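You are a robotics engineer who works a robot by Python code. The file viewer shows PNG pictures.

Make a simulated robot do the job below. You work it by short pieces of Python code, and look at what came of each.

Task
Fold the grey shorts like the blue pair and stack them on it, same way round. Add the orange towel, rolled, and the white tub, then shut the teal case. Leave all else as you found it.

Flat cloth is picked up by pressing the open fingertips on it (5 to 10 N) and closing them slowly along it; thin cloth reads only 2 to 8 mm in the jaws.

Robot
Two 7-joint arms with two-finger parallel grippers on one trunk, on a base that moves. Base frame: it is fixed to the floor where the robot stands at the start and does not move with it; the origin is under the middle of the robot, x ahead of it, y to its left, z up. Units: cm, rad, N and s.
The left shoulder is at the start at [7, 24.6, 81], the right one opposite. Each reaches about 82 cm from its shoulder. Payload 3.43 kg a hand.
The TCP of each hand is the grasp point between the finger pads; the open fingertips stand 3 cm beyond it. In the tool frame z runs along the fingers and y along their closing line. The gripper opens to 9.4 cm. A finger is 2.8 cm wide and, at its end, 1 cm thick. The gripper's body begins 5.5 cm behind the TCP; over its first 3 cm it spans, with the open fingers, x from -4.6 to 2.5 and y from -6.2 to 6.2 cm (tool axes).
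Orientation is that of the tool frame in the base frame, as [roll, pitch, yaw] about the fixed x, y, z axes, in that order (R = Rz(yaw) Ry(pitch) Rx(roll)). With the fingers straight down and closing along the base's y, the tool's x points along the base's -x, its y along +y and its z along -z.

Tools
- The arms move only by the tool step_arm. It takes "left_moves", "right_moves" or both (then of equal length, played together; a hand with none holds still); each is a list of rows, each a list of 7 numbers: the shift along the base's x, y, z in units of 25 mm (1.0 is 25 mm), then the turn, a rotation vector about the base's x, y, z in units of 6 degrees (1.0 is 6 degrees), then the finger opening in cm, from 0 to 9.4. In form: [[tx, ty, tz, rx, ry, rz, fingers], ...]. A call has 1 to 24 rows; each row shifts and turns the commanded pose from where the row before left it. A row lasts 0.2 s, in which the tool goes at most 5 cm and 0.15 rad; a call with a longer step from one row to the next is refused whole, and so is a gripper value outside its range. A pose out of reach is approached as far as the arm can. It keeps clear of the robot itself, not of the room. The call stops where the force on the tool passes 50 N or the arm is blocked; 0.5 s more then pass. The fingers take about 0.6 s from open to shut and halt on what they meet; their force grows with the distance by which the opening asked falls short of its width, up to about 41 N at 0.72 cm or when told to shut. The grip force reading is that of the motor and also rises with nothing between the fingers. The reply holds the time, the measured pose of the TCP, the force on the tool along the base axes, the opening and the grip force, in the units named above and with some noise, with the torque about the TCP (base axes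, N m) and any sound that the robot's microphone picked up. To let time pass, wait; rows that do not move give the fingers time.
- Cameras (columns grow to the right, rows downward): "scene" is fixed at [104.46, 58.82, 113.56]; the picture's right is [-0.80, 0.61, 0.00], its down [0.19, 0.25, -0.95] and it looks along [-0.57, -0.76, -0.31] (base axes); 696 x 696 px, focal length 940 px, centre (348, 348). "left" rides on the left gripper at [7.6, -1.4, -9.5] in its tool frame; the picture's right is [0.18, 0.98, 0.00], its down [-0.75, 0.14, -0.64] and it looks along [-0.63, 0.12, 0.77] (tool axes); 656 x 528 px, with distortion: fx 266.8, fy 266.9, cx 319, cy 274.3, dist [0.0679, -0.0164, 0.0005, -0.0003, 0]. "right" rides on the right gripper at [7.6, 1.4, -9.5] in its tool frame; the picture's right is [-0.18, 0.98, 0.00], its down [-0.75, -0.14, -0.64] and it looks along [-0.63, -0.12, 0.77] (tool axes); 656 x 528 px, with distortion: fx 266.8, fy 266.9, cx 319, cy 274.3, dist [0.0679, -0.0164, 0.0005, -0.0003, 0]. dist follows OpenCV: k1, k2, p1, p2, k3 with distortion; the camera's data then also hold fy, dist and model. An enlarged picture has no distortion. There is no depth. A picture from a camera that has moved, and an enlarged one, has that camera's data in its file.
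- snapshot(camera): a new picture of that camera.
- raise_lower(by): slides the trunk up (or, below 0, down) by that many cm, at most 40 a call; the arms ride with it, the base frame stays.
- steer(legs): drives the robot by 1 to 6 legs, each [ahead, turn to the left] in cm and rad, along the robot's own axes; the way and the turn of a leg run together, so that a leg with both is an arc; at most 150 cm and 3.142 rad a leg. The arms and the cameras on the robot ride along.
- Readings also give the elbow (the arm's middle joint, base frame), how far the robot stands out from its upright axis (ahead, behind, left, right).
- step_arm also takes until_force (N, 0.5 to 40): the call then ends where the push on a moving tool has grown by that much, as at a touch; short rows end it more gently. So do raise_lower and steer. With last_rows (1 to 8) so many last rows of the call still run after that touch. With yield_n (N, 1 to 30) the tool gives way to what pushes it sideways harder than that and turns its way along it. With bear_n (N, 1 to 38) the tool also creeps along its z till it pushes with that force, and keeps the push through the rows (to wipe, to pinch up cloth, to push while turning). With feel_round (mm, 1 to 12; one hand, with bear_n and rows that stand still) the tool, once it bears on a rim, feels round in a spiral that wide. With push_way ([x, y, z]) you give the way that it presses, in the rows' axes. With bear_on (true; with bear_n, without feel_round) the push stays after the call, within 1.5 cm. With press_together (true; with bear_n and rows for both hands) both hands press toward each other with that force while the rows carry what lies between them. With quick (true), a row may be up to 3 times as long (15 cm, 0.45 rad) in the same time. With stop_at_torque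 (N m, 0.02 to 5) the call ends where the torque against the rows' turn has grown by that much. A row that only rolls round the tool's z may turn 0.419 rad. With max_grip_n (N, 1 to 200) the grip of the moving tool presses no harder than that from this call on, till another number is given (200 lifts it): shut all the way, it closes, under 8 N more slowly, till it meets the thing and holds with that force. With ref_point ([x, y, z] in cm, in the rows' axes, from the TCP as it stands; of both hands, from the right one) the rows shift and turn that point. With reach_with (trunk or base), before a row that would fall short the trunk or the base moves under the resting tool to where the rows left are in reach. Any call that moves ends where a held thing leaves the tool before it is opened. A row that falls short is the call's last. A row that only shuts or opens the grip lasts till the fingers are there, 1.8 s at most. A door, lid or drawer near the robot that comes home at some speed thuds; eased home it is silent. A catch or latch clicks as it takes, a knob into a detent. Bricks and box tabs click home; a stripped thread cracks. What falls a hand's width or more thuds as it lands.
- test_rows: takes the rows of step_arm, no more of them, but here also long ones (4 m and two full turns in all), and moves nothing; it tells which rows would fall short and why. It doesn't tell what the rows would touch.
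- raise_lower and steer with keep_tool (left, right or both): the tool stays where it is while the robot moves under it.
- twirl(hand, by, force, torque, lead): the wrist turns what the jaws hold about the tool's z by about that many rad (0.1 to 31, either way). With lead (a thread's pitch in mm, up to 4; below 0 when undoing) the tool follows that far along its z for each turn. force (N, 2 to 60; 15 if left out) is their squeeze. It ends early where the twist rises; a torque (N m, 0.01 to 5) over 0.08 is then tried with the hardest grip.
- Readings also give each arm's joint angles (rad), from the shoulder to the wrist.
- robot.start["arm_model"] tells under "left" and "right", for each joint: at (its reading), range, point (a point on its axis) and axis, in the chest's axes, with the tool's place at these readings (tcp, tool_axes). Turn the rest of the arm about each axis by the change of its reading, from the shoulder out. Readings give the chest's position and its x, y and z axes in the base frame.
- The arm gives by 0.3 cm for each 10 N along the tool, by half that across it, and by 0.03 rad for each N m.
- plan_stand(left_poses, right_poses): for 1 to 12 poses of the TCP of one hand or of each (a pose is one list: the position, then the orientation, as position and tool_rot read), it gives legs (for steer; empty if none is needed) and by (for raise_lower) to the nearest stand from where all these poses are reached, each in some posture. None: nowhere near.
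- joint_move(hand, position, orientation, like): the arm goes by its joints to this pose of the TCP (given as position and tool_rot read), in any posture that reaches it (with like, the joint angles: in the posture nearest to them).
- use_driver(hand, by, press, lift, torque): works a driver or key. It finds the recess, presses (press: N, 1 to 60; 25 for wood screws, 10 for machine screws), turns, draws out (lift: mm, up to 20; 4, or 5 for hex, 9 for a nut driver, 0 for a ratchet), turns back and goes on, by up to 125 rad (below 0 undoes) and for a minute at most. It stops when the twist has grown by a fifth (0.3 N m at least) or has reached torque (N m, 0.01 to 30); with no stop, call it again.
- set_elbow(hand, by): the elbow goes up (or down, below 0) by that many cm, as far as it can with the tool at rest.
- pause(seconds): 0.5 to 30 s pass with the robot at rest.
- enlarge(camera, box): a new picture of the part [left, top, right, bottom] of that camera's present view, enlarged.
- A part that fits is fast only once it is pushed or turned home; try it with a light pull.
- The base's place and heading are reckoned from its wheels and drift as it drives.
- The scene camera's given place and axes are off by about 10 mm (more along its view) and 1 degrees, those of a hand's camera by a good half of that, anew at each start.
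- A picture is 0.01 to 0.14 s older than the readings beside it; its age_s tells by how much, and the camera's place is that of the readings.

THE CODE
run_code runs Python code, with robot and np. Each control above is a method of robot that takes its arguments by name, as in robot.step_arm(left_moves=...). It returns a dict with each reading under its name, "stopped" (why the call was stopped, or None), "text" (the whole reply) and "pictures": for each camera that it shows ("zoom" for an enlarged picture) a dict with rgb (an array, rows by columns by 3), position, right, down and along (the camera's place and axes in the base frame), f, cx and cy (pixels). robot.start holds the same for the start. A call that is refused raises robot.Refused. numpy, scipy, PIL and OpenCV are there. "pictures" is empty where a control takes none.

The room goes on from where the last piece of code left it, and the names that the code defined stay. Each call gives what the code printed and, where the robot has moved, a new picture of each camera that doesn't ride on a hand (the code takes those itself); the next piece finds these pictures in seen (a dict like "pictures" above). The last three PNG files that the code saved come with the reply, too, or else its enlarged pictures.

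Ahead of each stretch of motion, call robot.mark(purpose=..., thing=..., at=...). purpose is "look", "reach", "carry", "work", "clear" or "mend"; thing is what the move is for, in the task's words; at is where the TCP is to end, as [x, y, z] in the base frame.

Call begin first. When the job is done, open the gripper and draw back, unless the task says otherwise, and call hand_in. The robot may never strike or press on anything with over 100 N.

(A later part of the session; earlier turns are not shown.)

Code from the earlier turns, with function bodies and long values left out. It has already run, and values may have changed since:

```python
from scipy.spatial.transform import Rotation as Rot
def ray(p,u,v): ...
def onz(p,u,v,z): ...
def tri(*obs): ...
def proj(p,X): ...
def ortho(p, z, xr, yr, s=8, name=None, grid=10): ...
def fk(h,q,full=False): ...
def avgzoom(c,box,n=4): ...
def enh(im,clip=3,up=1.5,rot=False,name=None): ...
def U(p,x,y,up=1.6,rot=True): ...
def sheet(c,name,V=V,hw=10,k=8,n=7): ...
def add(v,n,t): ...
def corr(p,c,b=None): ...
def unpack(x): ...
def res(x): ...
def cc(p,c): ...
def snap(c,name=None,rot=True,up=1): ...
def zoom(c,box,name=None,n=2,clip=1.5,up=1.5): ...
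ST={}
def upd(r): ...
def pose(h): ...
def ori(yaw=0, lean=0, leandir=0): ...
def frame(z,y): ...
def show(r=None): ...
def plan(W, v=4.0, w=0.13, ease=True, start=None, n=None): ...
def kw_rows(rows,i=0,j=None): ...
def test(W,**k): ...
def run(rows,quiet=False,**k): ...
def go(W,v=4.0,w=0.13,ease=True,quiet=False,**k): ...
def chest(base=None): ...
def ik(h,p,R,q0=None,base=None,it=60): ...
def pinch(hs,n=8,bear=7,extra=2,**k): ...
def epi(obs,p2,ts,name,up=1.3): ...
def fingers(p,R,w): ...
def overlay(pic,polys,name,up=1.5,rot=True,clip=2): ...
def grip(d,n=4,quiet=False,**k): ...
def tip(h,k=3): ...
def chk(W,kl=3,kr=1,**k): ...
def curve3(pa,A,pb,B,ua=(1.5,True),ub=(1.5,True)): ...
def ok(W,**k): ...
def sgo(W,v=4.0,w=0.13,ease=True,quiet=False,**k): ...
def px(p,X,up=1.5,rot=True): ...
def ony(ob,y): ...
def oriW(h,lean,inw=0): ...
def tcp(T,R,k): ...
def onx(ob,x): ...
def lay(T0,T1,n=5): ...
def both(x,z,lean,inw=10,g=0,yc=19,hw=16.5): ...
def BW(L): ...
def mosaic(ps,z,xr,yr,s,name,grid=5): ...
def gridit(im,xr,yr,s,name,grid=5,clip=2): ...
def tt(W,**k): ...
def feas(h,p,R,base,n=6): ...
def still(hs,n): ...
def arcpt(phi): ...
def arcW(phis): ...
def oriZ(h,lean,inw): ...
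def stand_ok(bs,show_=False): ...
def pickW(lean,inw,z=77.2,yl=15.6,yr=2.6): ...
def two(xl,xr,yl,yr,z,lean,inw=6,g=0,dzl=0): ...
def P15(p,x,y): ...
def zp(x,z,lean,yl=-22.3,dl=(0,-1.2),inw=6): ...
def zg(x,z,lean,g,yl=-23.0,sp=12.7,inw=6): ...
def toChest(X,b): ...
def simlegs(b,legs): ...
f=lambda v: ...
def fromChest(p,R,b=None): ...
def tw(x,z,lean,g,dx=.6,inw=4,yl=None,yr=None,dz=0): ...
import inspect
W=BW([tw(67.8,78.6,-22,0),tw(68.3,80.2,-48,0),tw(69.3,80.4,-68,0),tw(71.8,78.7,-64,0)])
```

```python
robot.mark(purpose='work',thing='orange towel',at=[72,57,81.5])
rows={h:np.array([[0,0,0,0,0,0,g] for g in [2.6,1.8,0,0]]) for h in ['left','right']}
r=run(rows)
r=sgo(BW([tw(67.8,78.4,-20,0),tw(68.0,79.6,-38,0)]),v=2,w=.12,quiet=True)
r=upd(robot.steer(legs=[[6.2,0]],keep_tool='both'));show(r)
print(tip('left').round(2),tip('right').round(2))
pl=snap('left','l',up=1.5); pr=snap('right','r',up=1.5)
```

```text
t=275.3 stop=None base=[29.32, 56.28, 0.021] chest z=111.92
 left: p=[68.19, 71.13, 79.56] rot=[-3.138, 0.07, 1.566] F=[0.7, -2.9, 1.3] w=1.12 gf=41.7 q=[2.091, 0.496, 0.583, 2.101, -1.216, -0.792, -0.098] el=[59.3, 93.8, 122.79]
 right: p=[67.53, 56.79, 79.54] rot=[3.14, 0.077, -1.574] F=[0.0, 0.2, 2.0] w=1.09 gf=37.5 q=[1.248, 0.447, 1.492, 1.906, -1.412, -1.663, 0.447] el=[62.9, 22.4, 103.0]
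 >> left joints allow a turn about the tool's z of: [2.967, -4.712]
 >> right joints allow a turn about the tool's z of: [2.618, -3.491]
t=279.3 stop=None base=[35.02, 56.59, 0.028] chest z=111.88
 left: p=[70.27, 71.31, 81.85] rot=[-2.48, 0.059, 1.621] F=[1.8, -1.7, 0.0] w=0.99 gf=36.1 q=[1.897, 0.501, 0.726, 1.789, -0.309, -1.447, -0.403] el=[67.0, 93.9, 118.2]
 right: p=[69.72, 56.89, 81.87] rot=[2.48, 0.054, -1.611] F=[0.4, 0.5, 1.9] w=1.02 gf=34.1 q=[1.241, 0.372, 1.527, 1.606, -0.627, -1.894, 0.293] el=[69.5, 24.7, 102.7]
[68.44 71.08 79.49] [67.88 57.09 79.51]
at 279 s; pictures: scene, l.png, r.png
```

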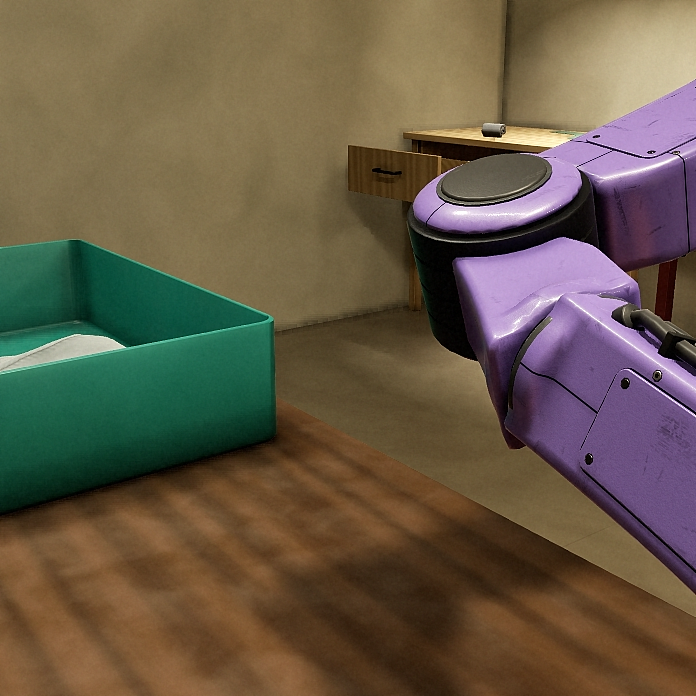

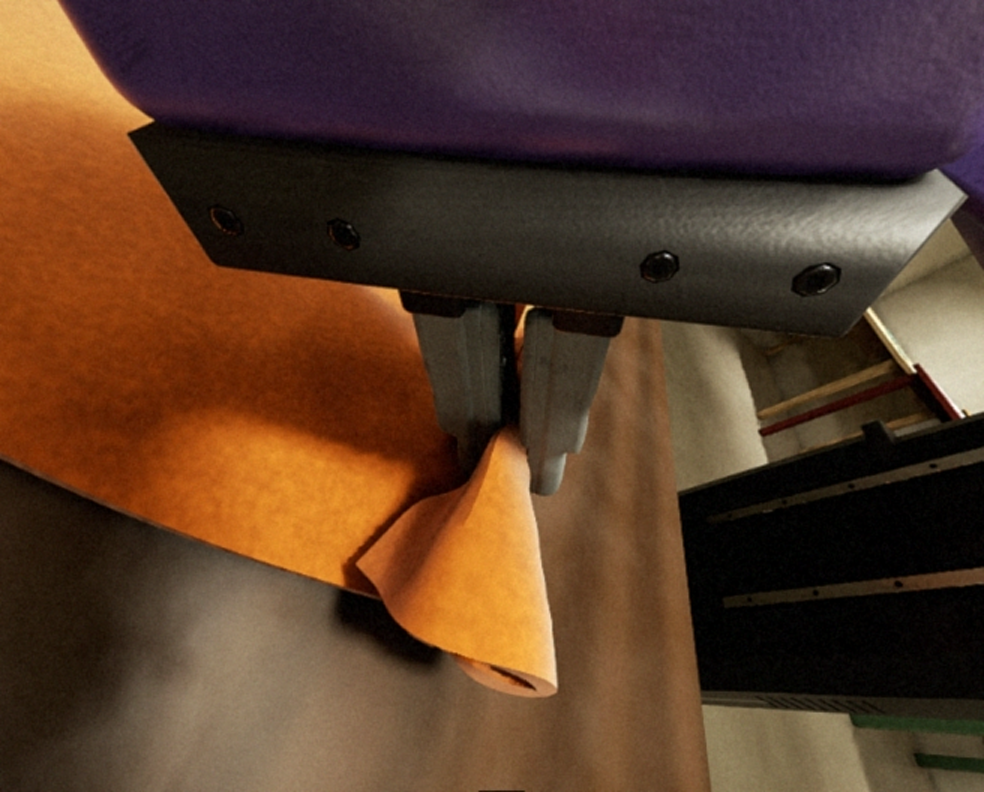

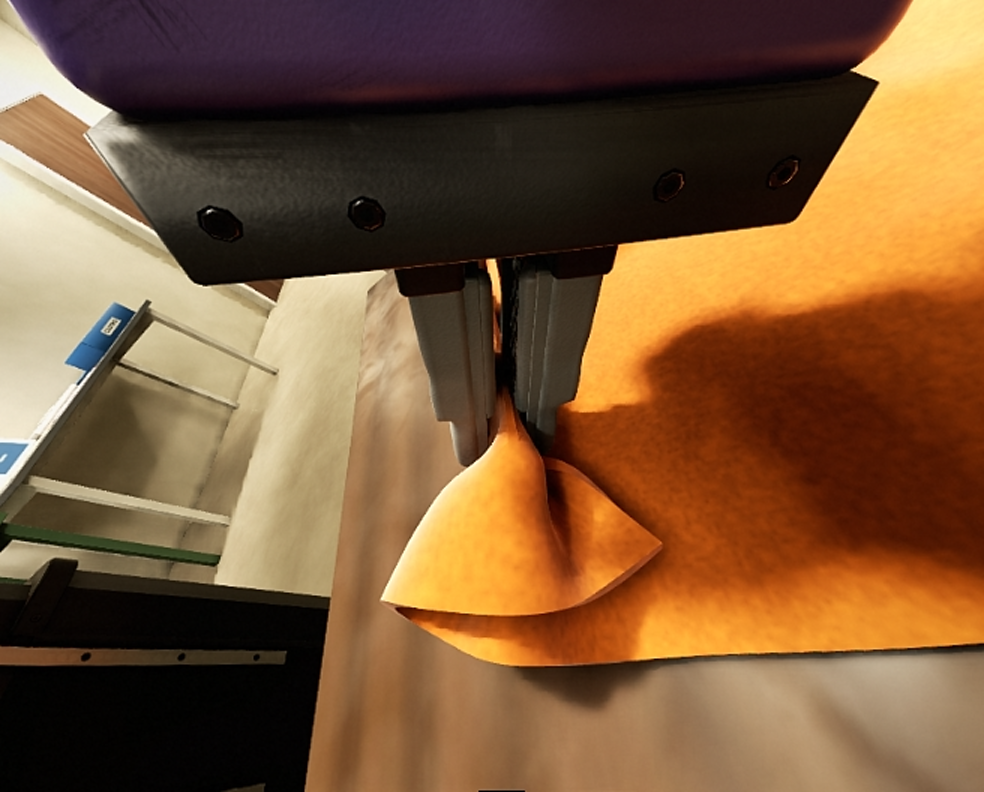

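```python
print(pr.keys())
def camat(p,h,pos,rpy):
    p0,R0=pose(h);R1=Rot.from_euler('xyz',rpy);D=R1*R0.inv();q=dict(p)
    q['position']=np.array(pos)+D.apply(np.array(p['position'])-p0)
    for k in ['right','down','along']: q[k]=D.apply(p[k])
    return q
a=camat(pr,'right',[68.3,56.85,84.56],[-3.14,.072,-1.576]); print(onz(*U(a,918,220,1.5,True),76.2))
a=camat(pr,'right',[69.91,56.81,79.39],[-3.14,.063,-1.567]); print(onz(*U(a,962,151,1.5,True),76.2))
a=camat(pr,'right',[67.58,56.77,79.53],[-3.14,.073,-1.571]); print(onz(*U(a,932,158,1.5,True),76.2))
a=camat(pl,'left',[68.91,71.14,84.49],[3.138,.068,1.573]); print(onz(*U(a,150,214,1.5,True),76.2))
a=camat(pl,'left',[70.31,71.26,79.6],[3.138,.066,1.572]); print(onz(*U(a,118,156,1.5,True),76.2))
a=camat(pl,'left',[68.24,71.15,79.49],[-3.138,.072,1.567]); print(onz(*U(a,135,158,1.5,True),76.2))
zl=zoom('left',[220,40,450,280],'zl',n=3,clip=2.0,up=1.5)
zr=zoom('right',[195,60,425,300],'zr',n=3,clip=2.0,up=1.5)
```

```text
dict_keys(['position', 'right', 'down', 'along', 'f', 'cx', 'cy', 'fy', 'dist', 'model', 'age_s', 'rgb'])
[108.21923964  75.95793828  76.2       ]
[108.94628852  76.29582936  76.2       ]
[104.56403108  76.24571863  76.2       ]
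[106.30164674  48.54935258  76.2       ]
[106.56906365  49.06917777  76.2       ]
[102.15722194  49.33679793  76.2       ]
at 279 s; pictures: zl.png, zr.png
```

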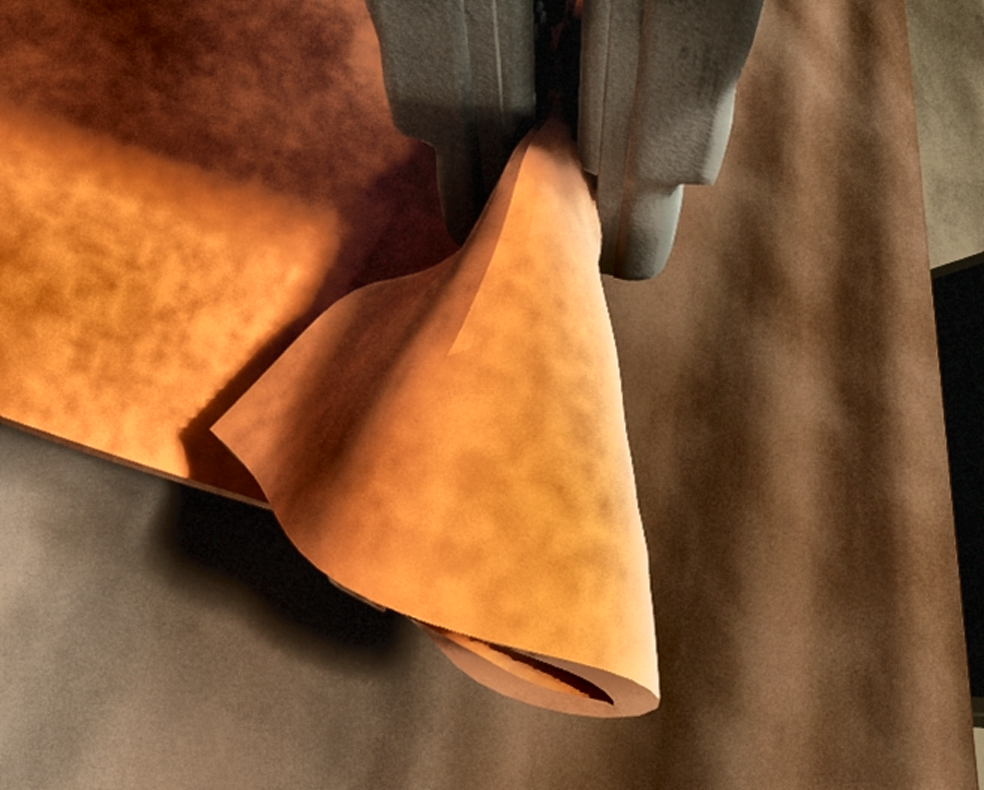

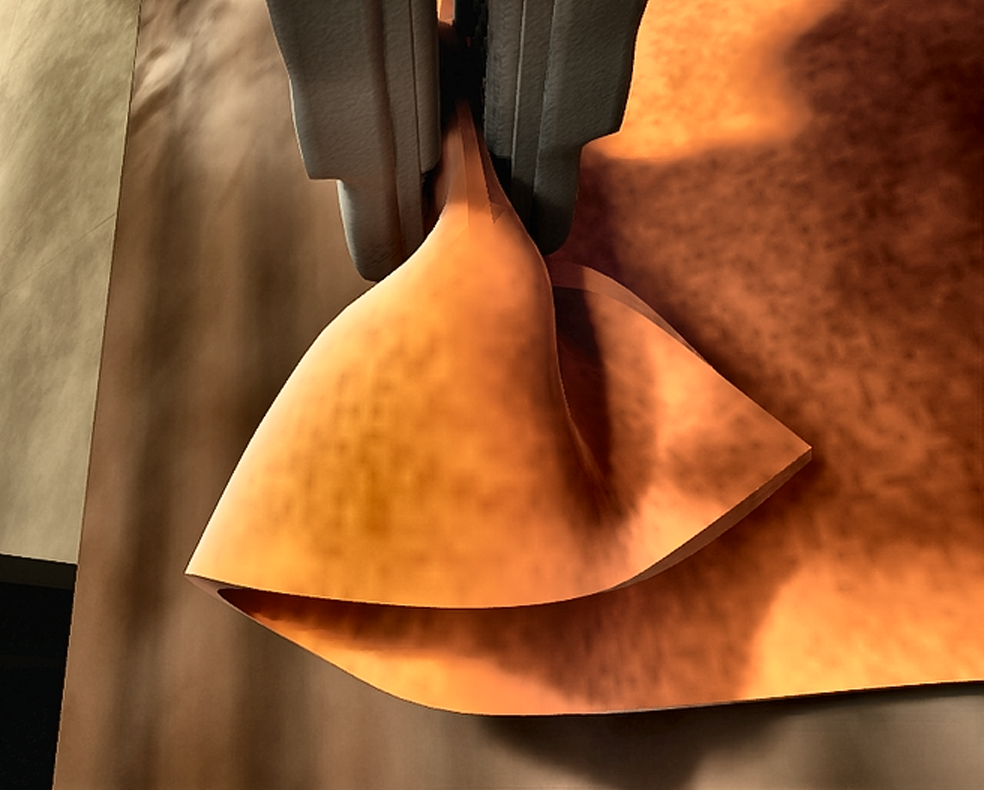

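```python
robot.mark(purpose='mend',thing='orange towel',at=[64.5,57,83])
r=sgo(BW([tw(67.3,78.4,-18,0),tw(66.6,77.4,4,0)]),v=2,w=.12,quiet=True)
r=sgo(BW([tw(66.0,77.9,4,4.0),tw(65.0,80.0,2,7.0),tw(63.5,81.0,0,7.0)]),v=1.1,w=.12)
pl=snap('left','l',up=1.5); pr=snap('right','r',up=1.5)
```

```text
t=283.7 stop=None base=[35.01, 56.59, 0.028] chest z=111.87
 left: p=[64.1, 71.19, 84.0] rot=[3.133, 0.065, 1.569] F=[0.0, -0.6, -0.3] w=6.96 gf=0.1 q=[2.367, 0.48, 0.511, 2.503, -1.377, -0.717, 0.229] el=[61.6, 93.6, 128.9]
 right: p=[63.54, 56.76, 83.96] rot=[-3.133, 0.07, -1.571] F=[-0.4, 0.0, -1.1] w=6.96 gf=0.1 q=[1.36, 0.449, 1.429, 2.248, -1.356, -1.742, 0.815] el=[69.7, 22.6, 105.7]
 >> left joints allow a turn about the tool's z of: [3.316, -5.061]
 >> right joints allow a turn about the tool's z of: [2.269, -3.84]
at 284 s; pictures: scene, l.png, r.png
```

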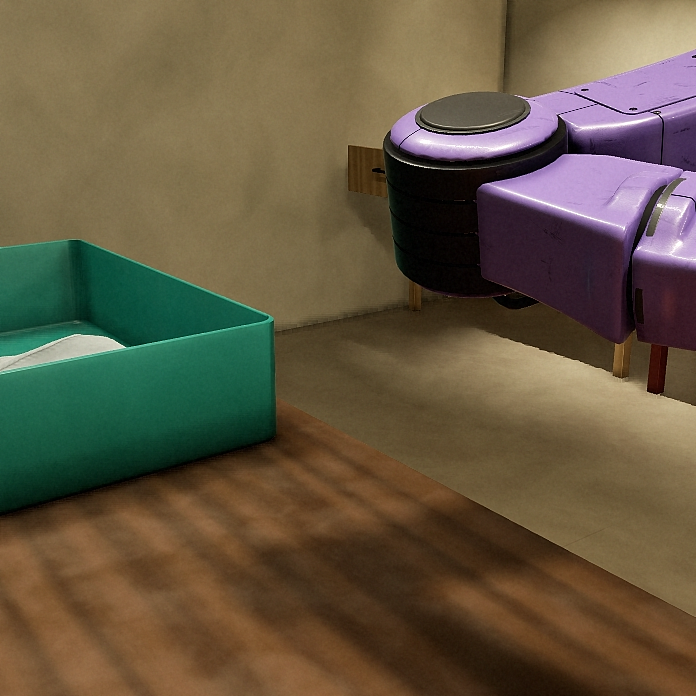

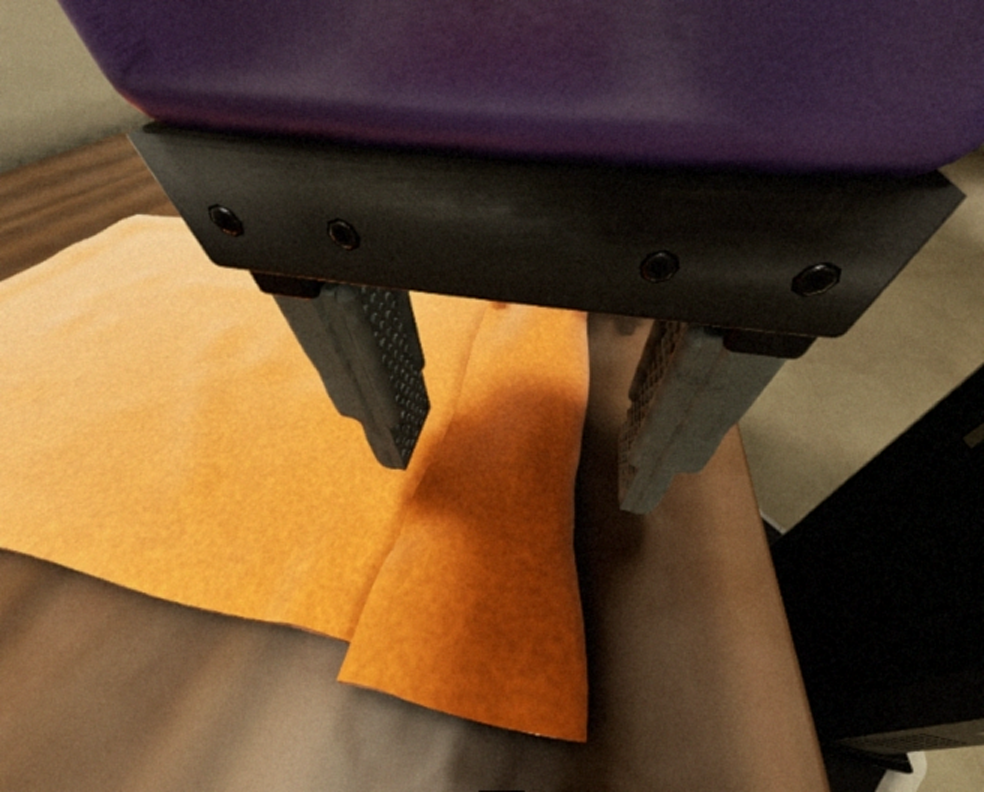

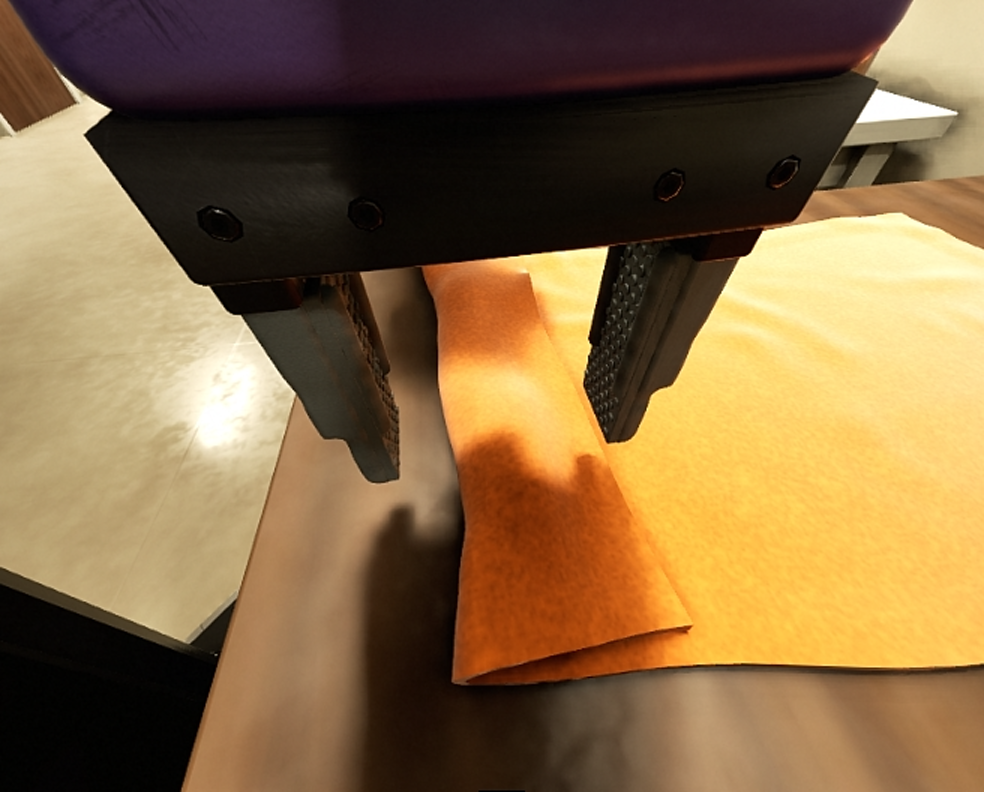

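```python
mosaic([pl],76.9,(52,80),(48,82),24,'ml',grid=2)
mosaic([pr],76.9,(52,80),(48,82),24,'mr',grid=2)
for (x,y) in [(586,740),(575,560),(580,440),(587,330)]: print('Lloop',onz(*U(pl,x,y,1.5,True),76.7).round(1))
for (x,y) in [(338,680),(395,535),(455,405),(488,320)]: print('Ledge',onz(*U(pl,x,y,1.5,True),76.8).round(1))
for (x,y) in [(453,682),(464,530),(441,390),(435,300)]: print('Rloop',onz(*U(pr,x,y,1.5,True),76.7).round(1))
for (x,y) in [(691,627),(628,505),(575,380),(533,290)]: print('Redge',onz(*U(pr,x,y,1.5,True),76.8).round(1))
print(onz(*U(pr,902,213,1.5,True),76.2),onz(*U(pl,135,214,1.5,True),76.2))
```

```text
Lloop [60.7 77.5 76.7]
Lloop [61.3 72.6 76.7]
Lloop [61.4 67.  76.7]
Lloop [61.5 58.4 76.7]
Ledge [68.4 77.6 76.8]
Ledge [68.4 73.  76.8]
Ledge [67.9 66.1 76.8]
Ledge [67.8 58.7 76.8]
Rloop [60.9 50.7 76.7]
Rloop [61.8 55.3 76.7]
Rloop [61.5 63.  76.7]
Rloop [61.7 71.2 76.7]
Redge [68.8 50.7 76.8]
Redge [68.6 55.  76.8]
Redge [68.6 62.3 76.8]
Redge [68.4 71.  76.8]
[102.47920544  76.88415994  76.2       ] [101.80112579  49.41886113  76.2       ]
at 284 s; pictures: ml.png, mr.png
```

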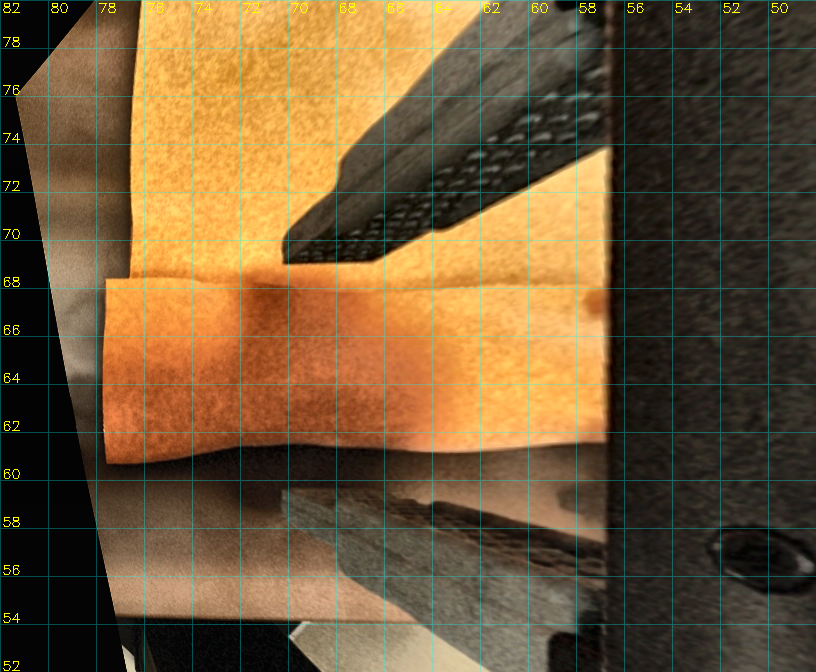

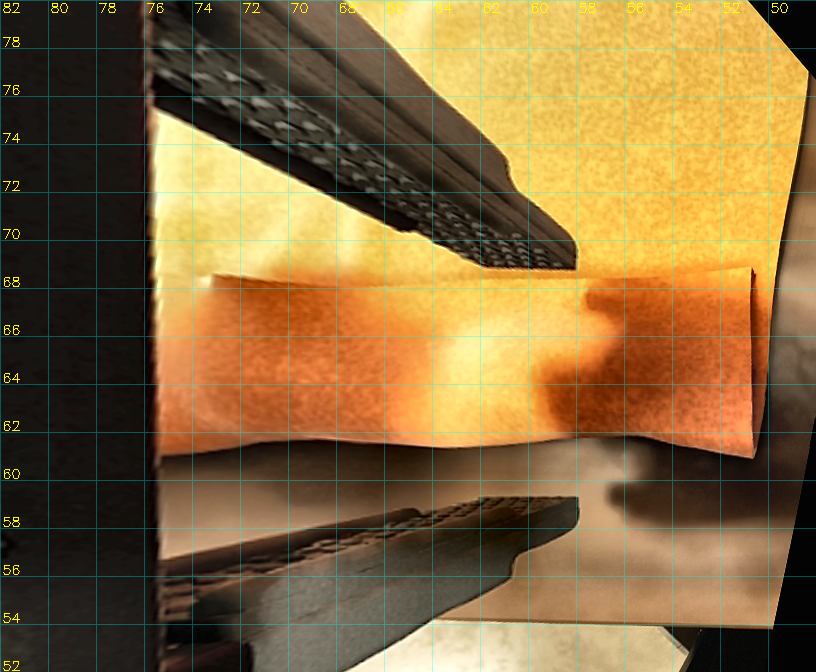

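```python
YL,YR=72,56
robot.mark(purpose='reach',thing='orange towel',at=[62,56,79.6])
r=sgo(BW([tw(62.4,78.4,7,4.2,dx=-.1),tw(62.3,76.75,8,4.0,dx=-.1)]),v=2,w=.12,quiet=True)
print(tip('left').round(2),tip('right').round(2),ST['left_ft_force'],ST['right_ft_force'])
robot.mark(purpose='work',thing='orange towel',at=[63.4,56,79.6])
rows={}
for h in ['left','right']:
    R_=[[0,0,0,0,0,0,4.0]]*4
    for g,dx in [(3.4,.3),(2.8,.3),(2.2,.3),(1.5,.35),(0,.25),(0,0)]: R_=R_+[[dx/2.5,0,0,0,0,0,g]]
    rows[h]=np.array(R_)
r=run(rows,bear_n=3.0)
print(tip('left').round(2),tip('right').round(2))
pl=snap('left','l',up=1.5); pr=snap('right','r',up=1.5)
```

```text
TEST: left hand would fall short: row 1, 2, 3 (row 1: joint 4 at its end (1 is at the shoulder); short by 0.7 cm and 0.017 rad; the last pose is in reach with the trunk moved by 5.0 cm; with reach_with the robot looks for a place from which the rows are in reach)
Traceback (most recent call last):
  File "code111", line 3, in <module>
    r=sgo(BW([tw(62.4,78.4,7,4.2,dx=-.1),tw(62.3,76.75,8,4.0,dx=-.1)]),v=2,w=.12,quiet=True)
  File "code43", line 9, in sgo
    assert ok(W,v=v,w=w,ease=ease)
           ~~^^^^^^^^^^^^^^^^^^^^^
AssertionError
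at 284 s; pictures: scene
```

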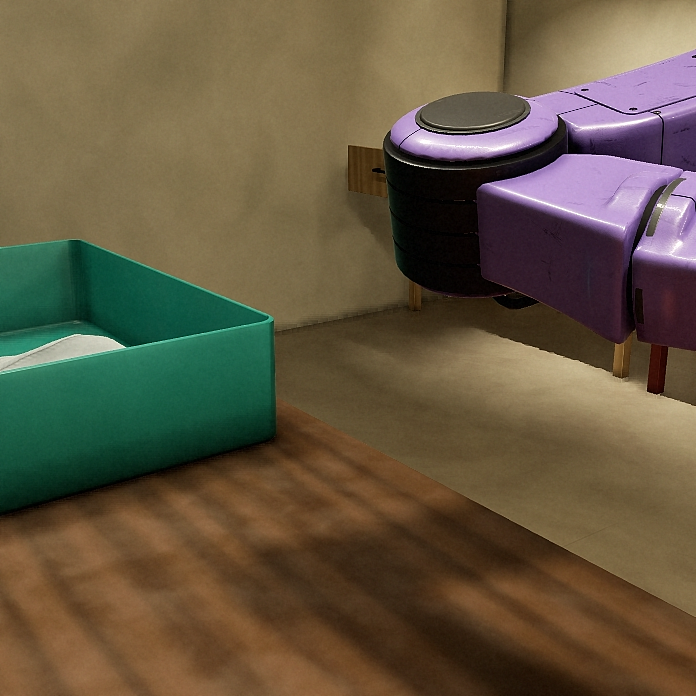

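```python
robot.mark(purpose='reach',thing='orange towel',at=[62,56,79.6])
r=upd(robot.raise_lower(by=5,keep_tool='both'))
r=sgo(BW([tw(62.4,78.4,7,4.2,dx=-.1),tw(62.3,76.75,8,4.0,dx=-.1)]),v=2,w=.12,quiet=True)
print(tip('left').round(2),tip('right').round(2),ST['left_ft_force'],ST['right_ft_force'])
robot.mark(purpose='work',thing='orange towel',at=[63.4,56,79.6])
rows={}
for h in ['left','right']:
    R_=[[0,0,0,0,0,0,4.0]]*4
    for g,dx in [(3.4,.3),(2.8,.3),(2.2,.3),(1.5,.35),(0,.25),(0,0)]: R_=R_+[[dx/2.5,0,0,0,0,0,g]]
    rows[h]=np.array(R_)
r=run(rows,bear_n=3.0)
print(tip('left').round(2),tip('right').round(2))
pl=snap('left','l',up=1.5); pr=snap('right','r',up=1.5)
```

```text
[62.14 71.98 76.79] [62.35 55.99 76.8 ] [-0.9, -1.2, 1.2] [-0.8, 0.5, 0.1]
t=288.8 stop=None base=[35.01, 56.59, 0.028] chest z=116.88
 left: p=[63.2, 72.22, 79.75] rot=[3.005, 0.073, 1.56] F=[-1.9, -1.2, 2.7] w=0.63 gf=9.5 q=[1.976, 0.466, 0.445, 2.435, -2.143, -0.829, 0.803] el=[66.6, 93.6, 124.9]
 right: p=[63.27, 55.84, 79.67] rot=[-3.004, 0.073, -1.56] F=[-2.1, 0.2, 4.2] w=0.73 gf=17.2 q=[1.183, 0.447, 1.25, 2.185, -1.81, -1.642, 0.817] el=[68.0, 22.5, 105.7]
 >> left joints allow a turn about the tool's z of: [4.712, -2.443]
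 >> right joints allow a turn about the tool's z of: [2.269, -3.84]
[63.61 72.   76.79] [63.68 56.06 76.71]
at 289 s; pictures: scene, l.png, r.png
```

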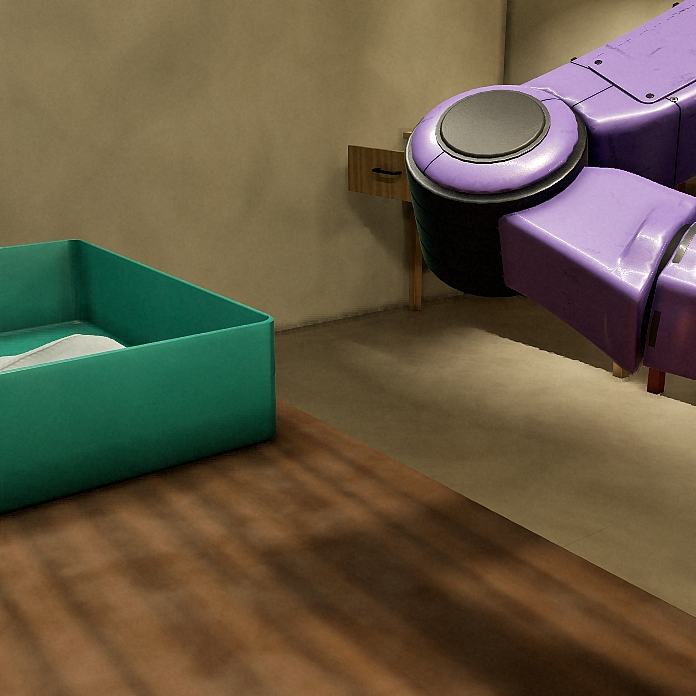

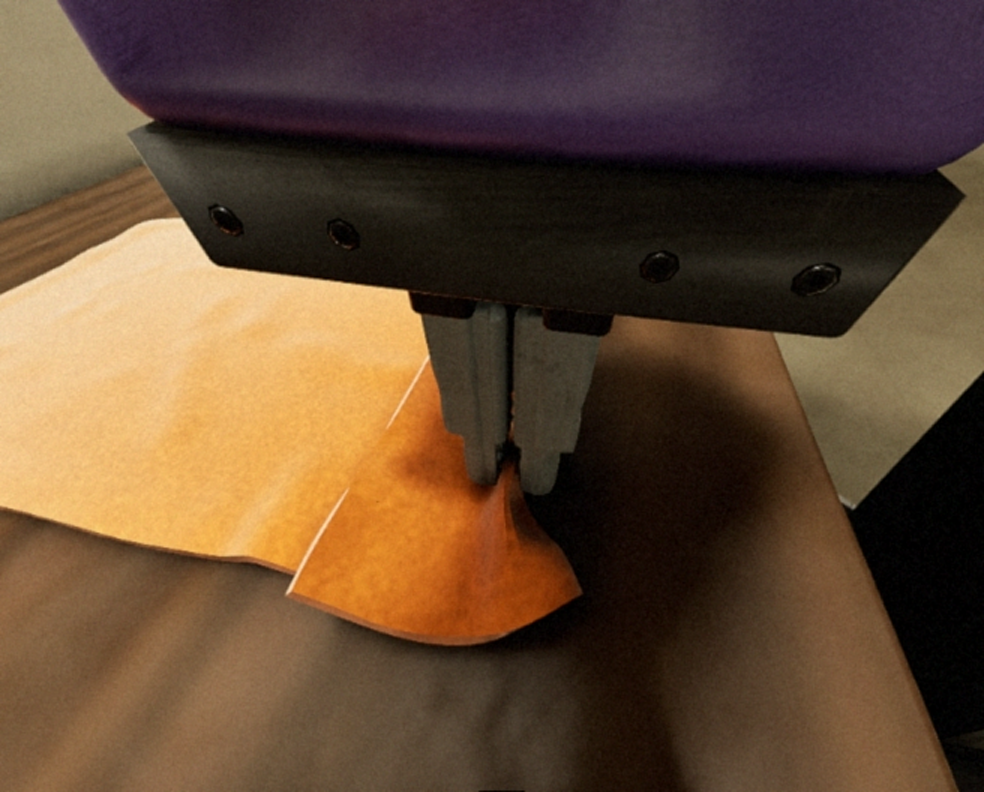

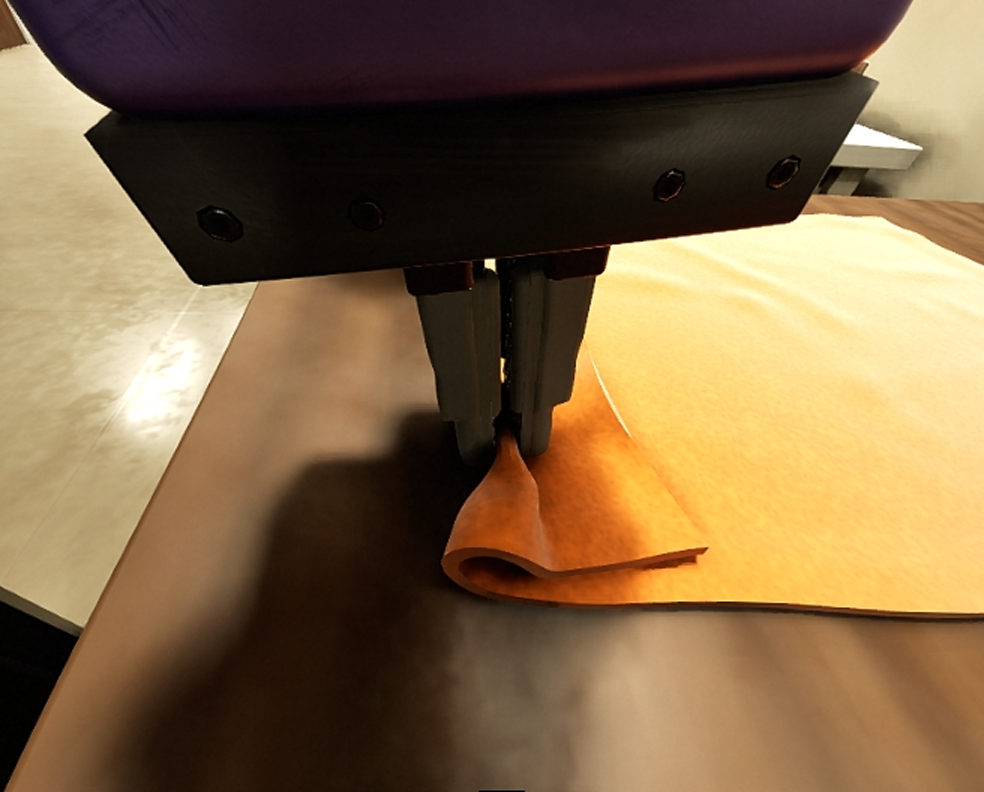

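```python
robot.mark(purpose='work',thing='orange towel',at=[70.3,56,80.5])
r=sgo(BW([tw(64.3,78.6,-14,0,dx=0),tw(65.8,80.1,-38,0,dx=0),tw(67.8,79.5,-55,0,dx=0),tw(68.0,78.8,-57,0,dx=0)]),v=2,w=.13)
pl=snap('left','l',up=1.5); pr=snap('right','r',up=1.5)
```

```text
t=291.4 stop=None base=[35.01, 56.59, 0.028] chest z=116.88
 left: p=[70.55, 72.18, 80.4] rot=[-2.15, 0.038, 1.625] F=[2.2, 1.1, 0.1] w=0.56 gf=7.0 q=[1.614, 0.297, 0.646, 1.356, 0.054, -1.773, -0.517] el=[69.7, 88.5, 115.7]
 right: p=[70.66, 55.78, 80.34] rot=[2.149, 0.04, -1.623] F=[0.2, -0.9, 3.0] w=0.63 gf=13.0 q=[1.141, 0.208, 1.403, 1.141, -0.293, -2.084, 0.089] el=[69.0, 29.4, 104.4]
 >> left joints allow a turn about the tool's z of: [3.491, -4.014]
 >> right joints allow a turn about the tool's z of: [3.665, -3.665]
at 291 s; pictures: scene, l.png, r.png
```

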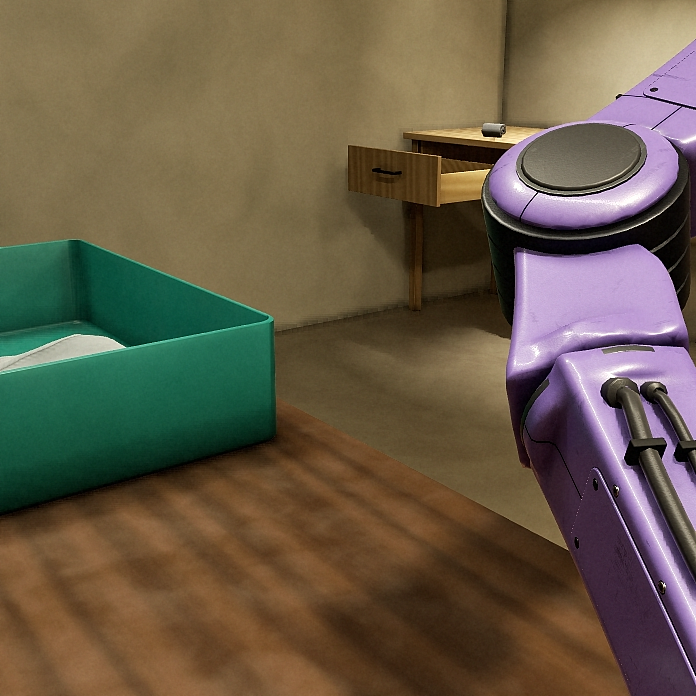

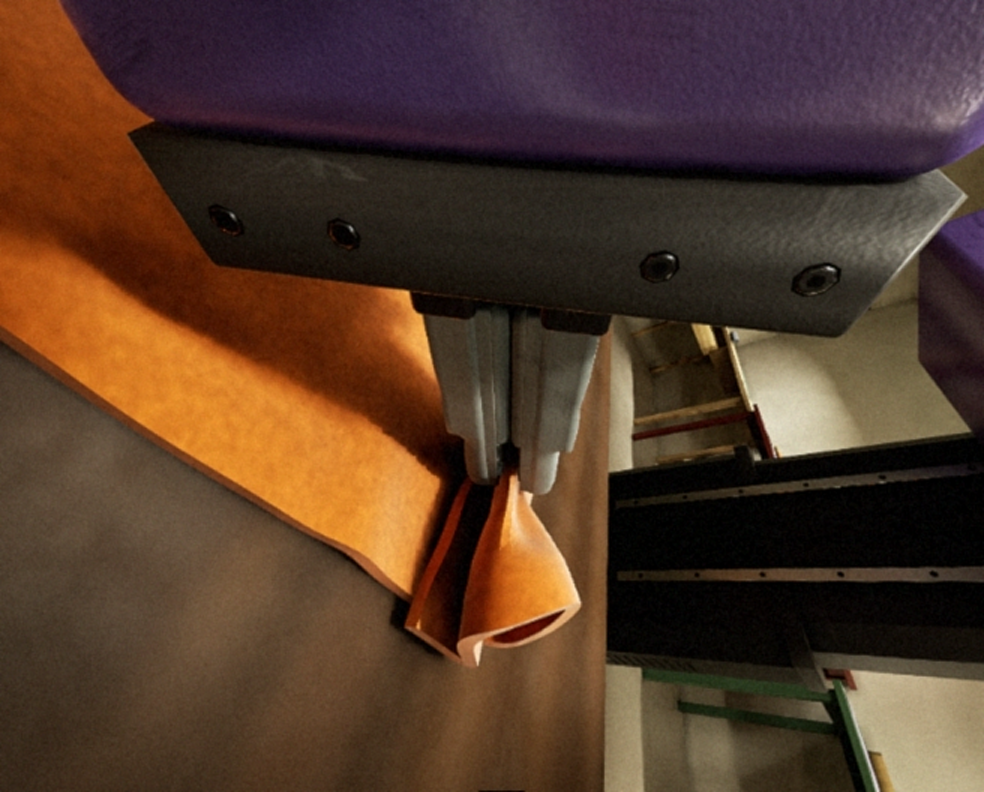

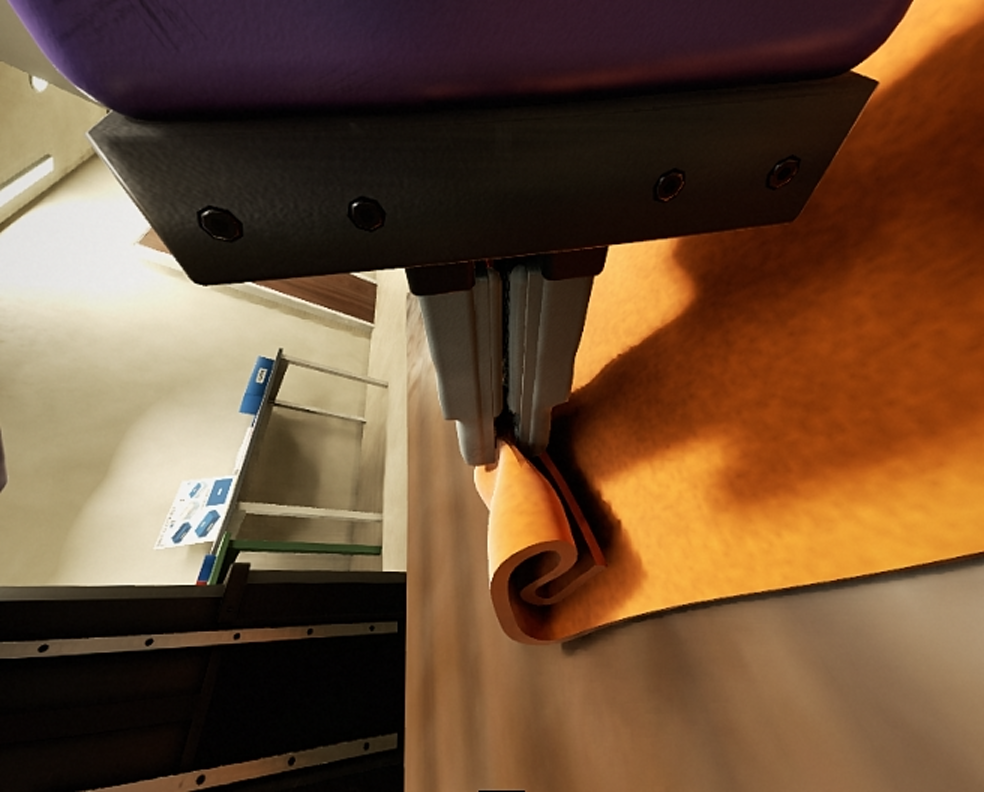

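```python
zl=zoom('left',[230,55,430,250],'zl',n=3,clip=2.0,up=1.5)
zr=zoom('right',[200,70,400,265],'zr',n=3,clip=2.0,up=1.5)
for nm,(x,y) in dict(fold=(520,640),loop=(577,548),edge=(606,566),top=(500,570),basec=(565,640)).items(): print('R',nm,ony(U(pr,x,y,1.5,True),50.5))
for nm,(x,y) in dict(fold=(474,665),loop=(580,603),edge=(405,626),v=(460,645)).items(): print('L',nm,ony(U(pl,x,y,1.5,True),77.4))
```

```text
R fold [63.5  50.5  76.09]
R loop [70.41 50.5  79.25]
R edge [69.62 50.5  77.59]
R top [69.08 50.5  80.47]
R basec [63.18 50.5  73.74]
L fold [64.16 77.4  76.  ]
L loop [69.75 77.4  82.5 ]
L edge [67.91 77.4  76.26]
L v [66.39 77.4  77.1 ]
at 291 s; pictures: zl.png, zr.png
```

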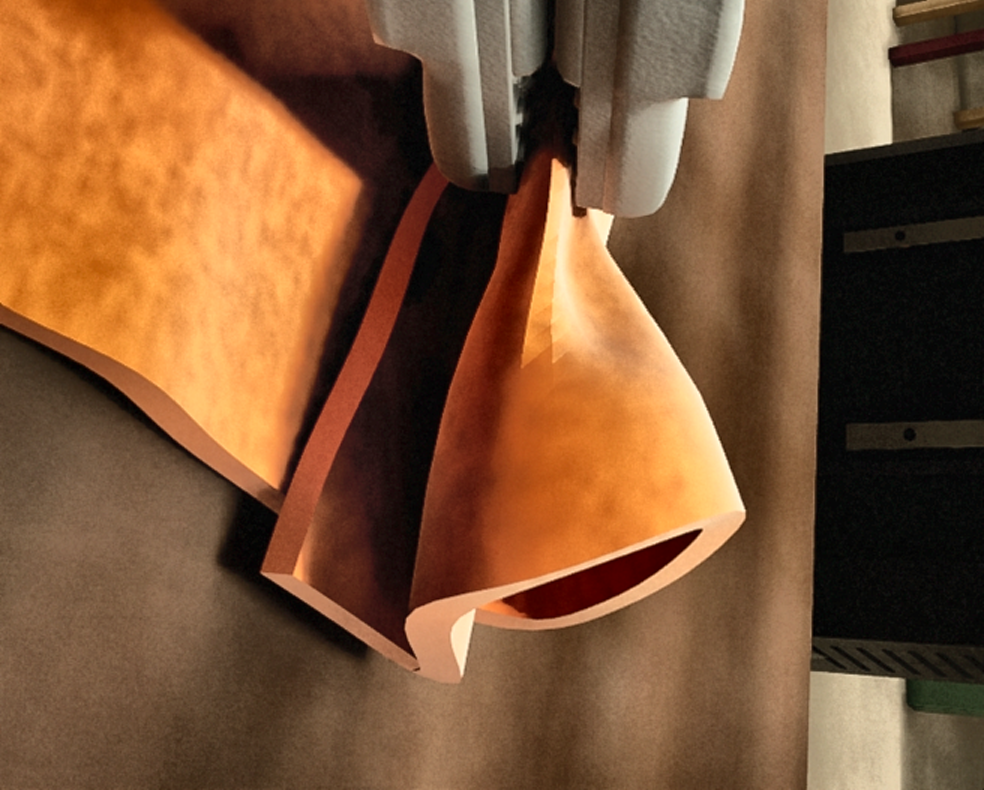

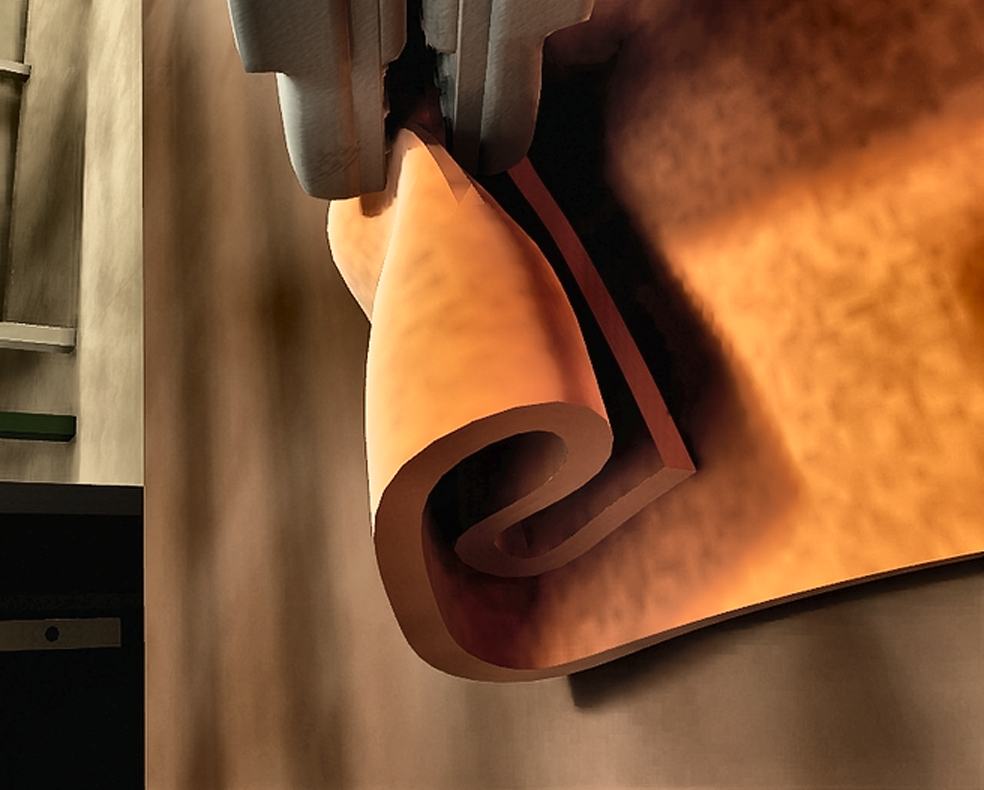

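```python
robot.mark(purpose='work',thing='orange towel',at=[72.5,56,80.2])
r=sgo(BW([tw(70.0,78.5,-55,0,dx=0.2)]),v=1.2,w=.13,quiet=True)
r=grip({'left':2.2,'right':2.2},3)
pl=snap('left','l',up=1.5); pr=snap('right','r',up=1.5)
```

```text
t=293.9 stop=None base=[35.01, 56.59, 0.028] chest z=116.88
 left: p=[72.69, 72.27, 80.16] rot=[-2.18, 0.038, 1.628] F=[1.6, 0.4, -0.2] w=2.24 gf=0.0 q=[1.599, 0.271, 0.648, 1.269, 0.073, -1.808, -0.524] el=[69.9, 87.8, 115.3]
 right: p=[72.52, 55.79, 80.18] rot=[2.178, 0.033, -1.63] F=[0.1, -1.0, 2.9] w=2.24 gf=0.1 q=[1.159, 0.175, 1.395, 1.063, -0.286, -2.103, 0.07] el=[69.3, 30.3, 104.8]
 >> left joints allow a turn about the tool's z of: [3.491, -4.014]
 >> right joints allow a turn about the tool's z of: [3.665, -3.665]
at 294 s; pictures: scene, l.png, r.png
```

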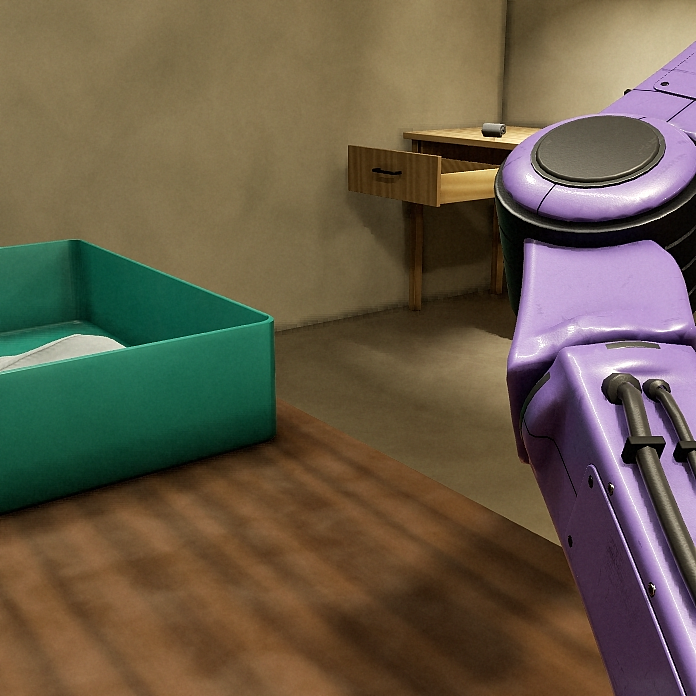

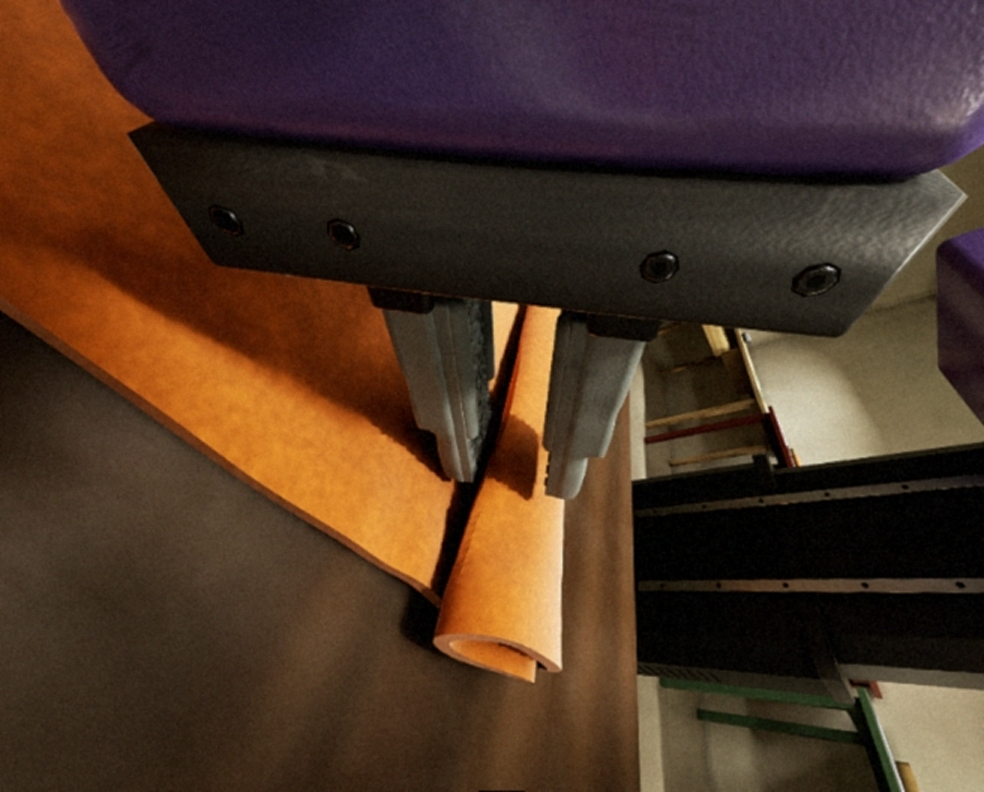

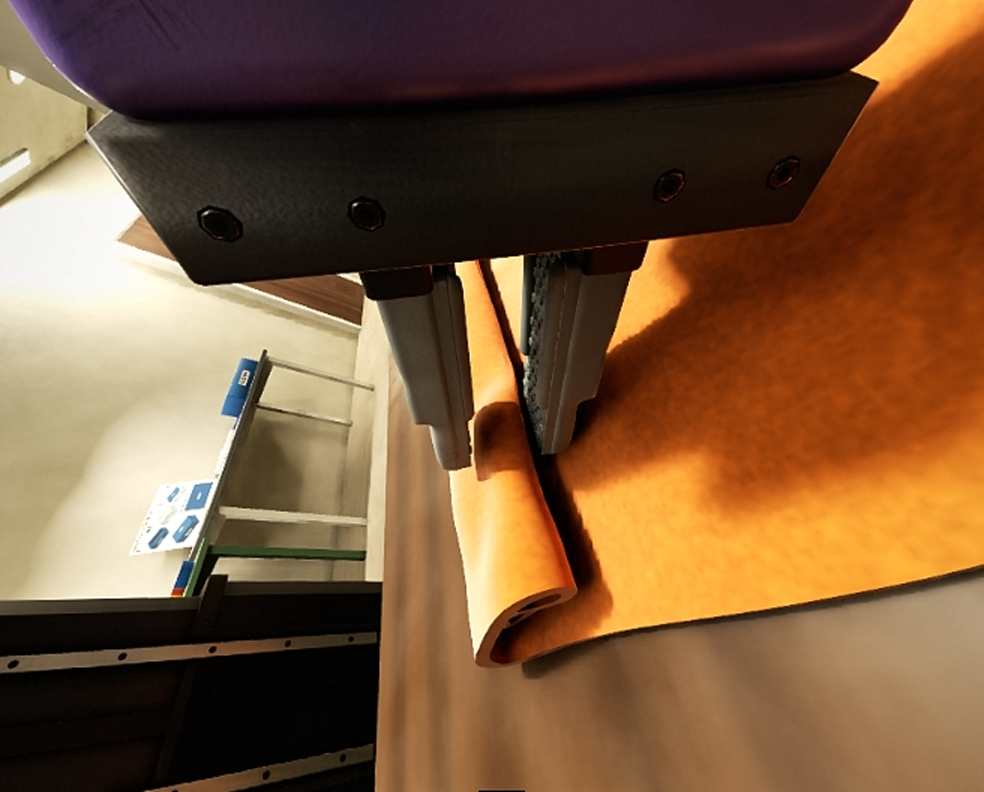

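```python
zl=zoom('left',[230,55,430,250],'zl',n=3,clip=2.0,up=1.5)
zr=zoom('right',[200,70,400,265],'zr',n=3,clip=2.0,up=1.5)
for nm,(x,y) in dict(fold=(482,665),loop=(577,590),top=(500,615),basec=(525,660)).items(): print('R',nm,ony(U(pr,x,y,1.5,True),50.5),onz(*U(pr,x,y,1.5,True),77).round(1))
for nm,(x,y) in dict(fold=(560,672),loop=(435,640),stub=(534,682)).items(): print('L',nm,ony(U(pl,x,y,1.5,True),77.4),onz(*U(pl,x,y,1.5,True),77).round(1))
```

```text
R fold [62.65 50.5  75.65] [64.7 50.1 77. ]
R loop [69.95 50.5  77.1 ] [69.9 50.5 77. ]
R top [68.08 50.5  78.46] [66.1 51.1 77. ]
R basec [62.77 50.5  73.62] [67.  49.6 77. ]
L fold [66.27 77.4  78.74] [63.3 76.8 77. ]
L loop [68.6  77.4  75.71] [69.9 77.7 77. ]
L stub [64.58 77.4  76.79] [64.9 77.5 77. ]
at 294 s; pictures: zl.png, zr.png
```

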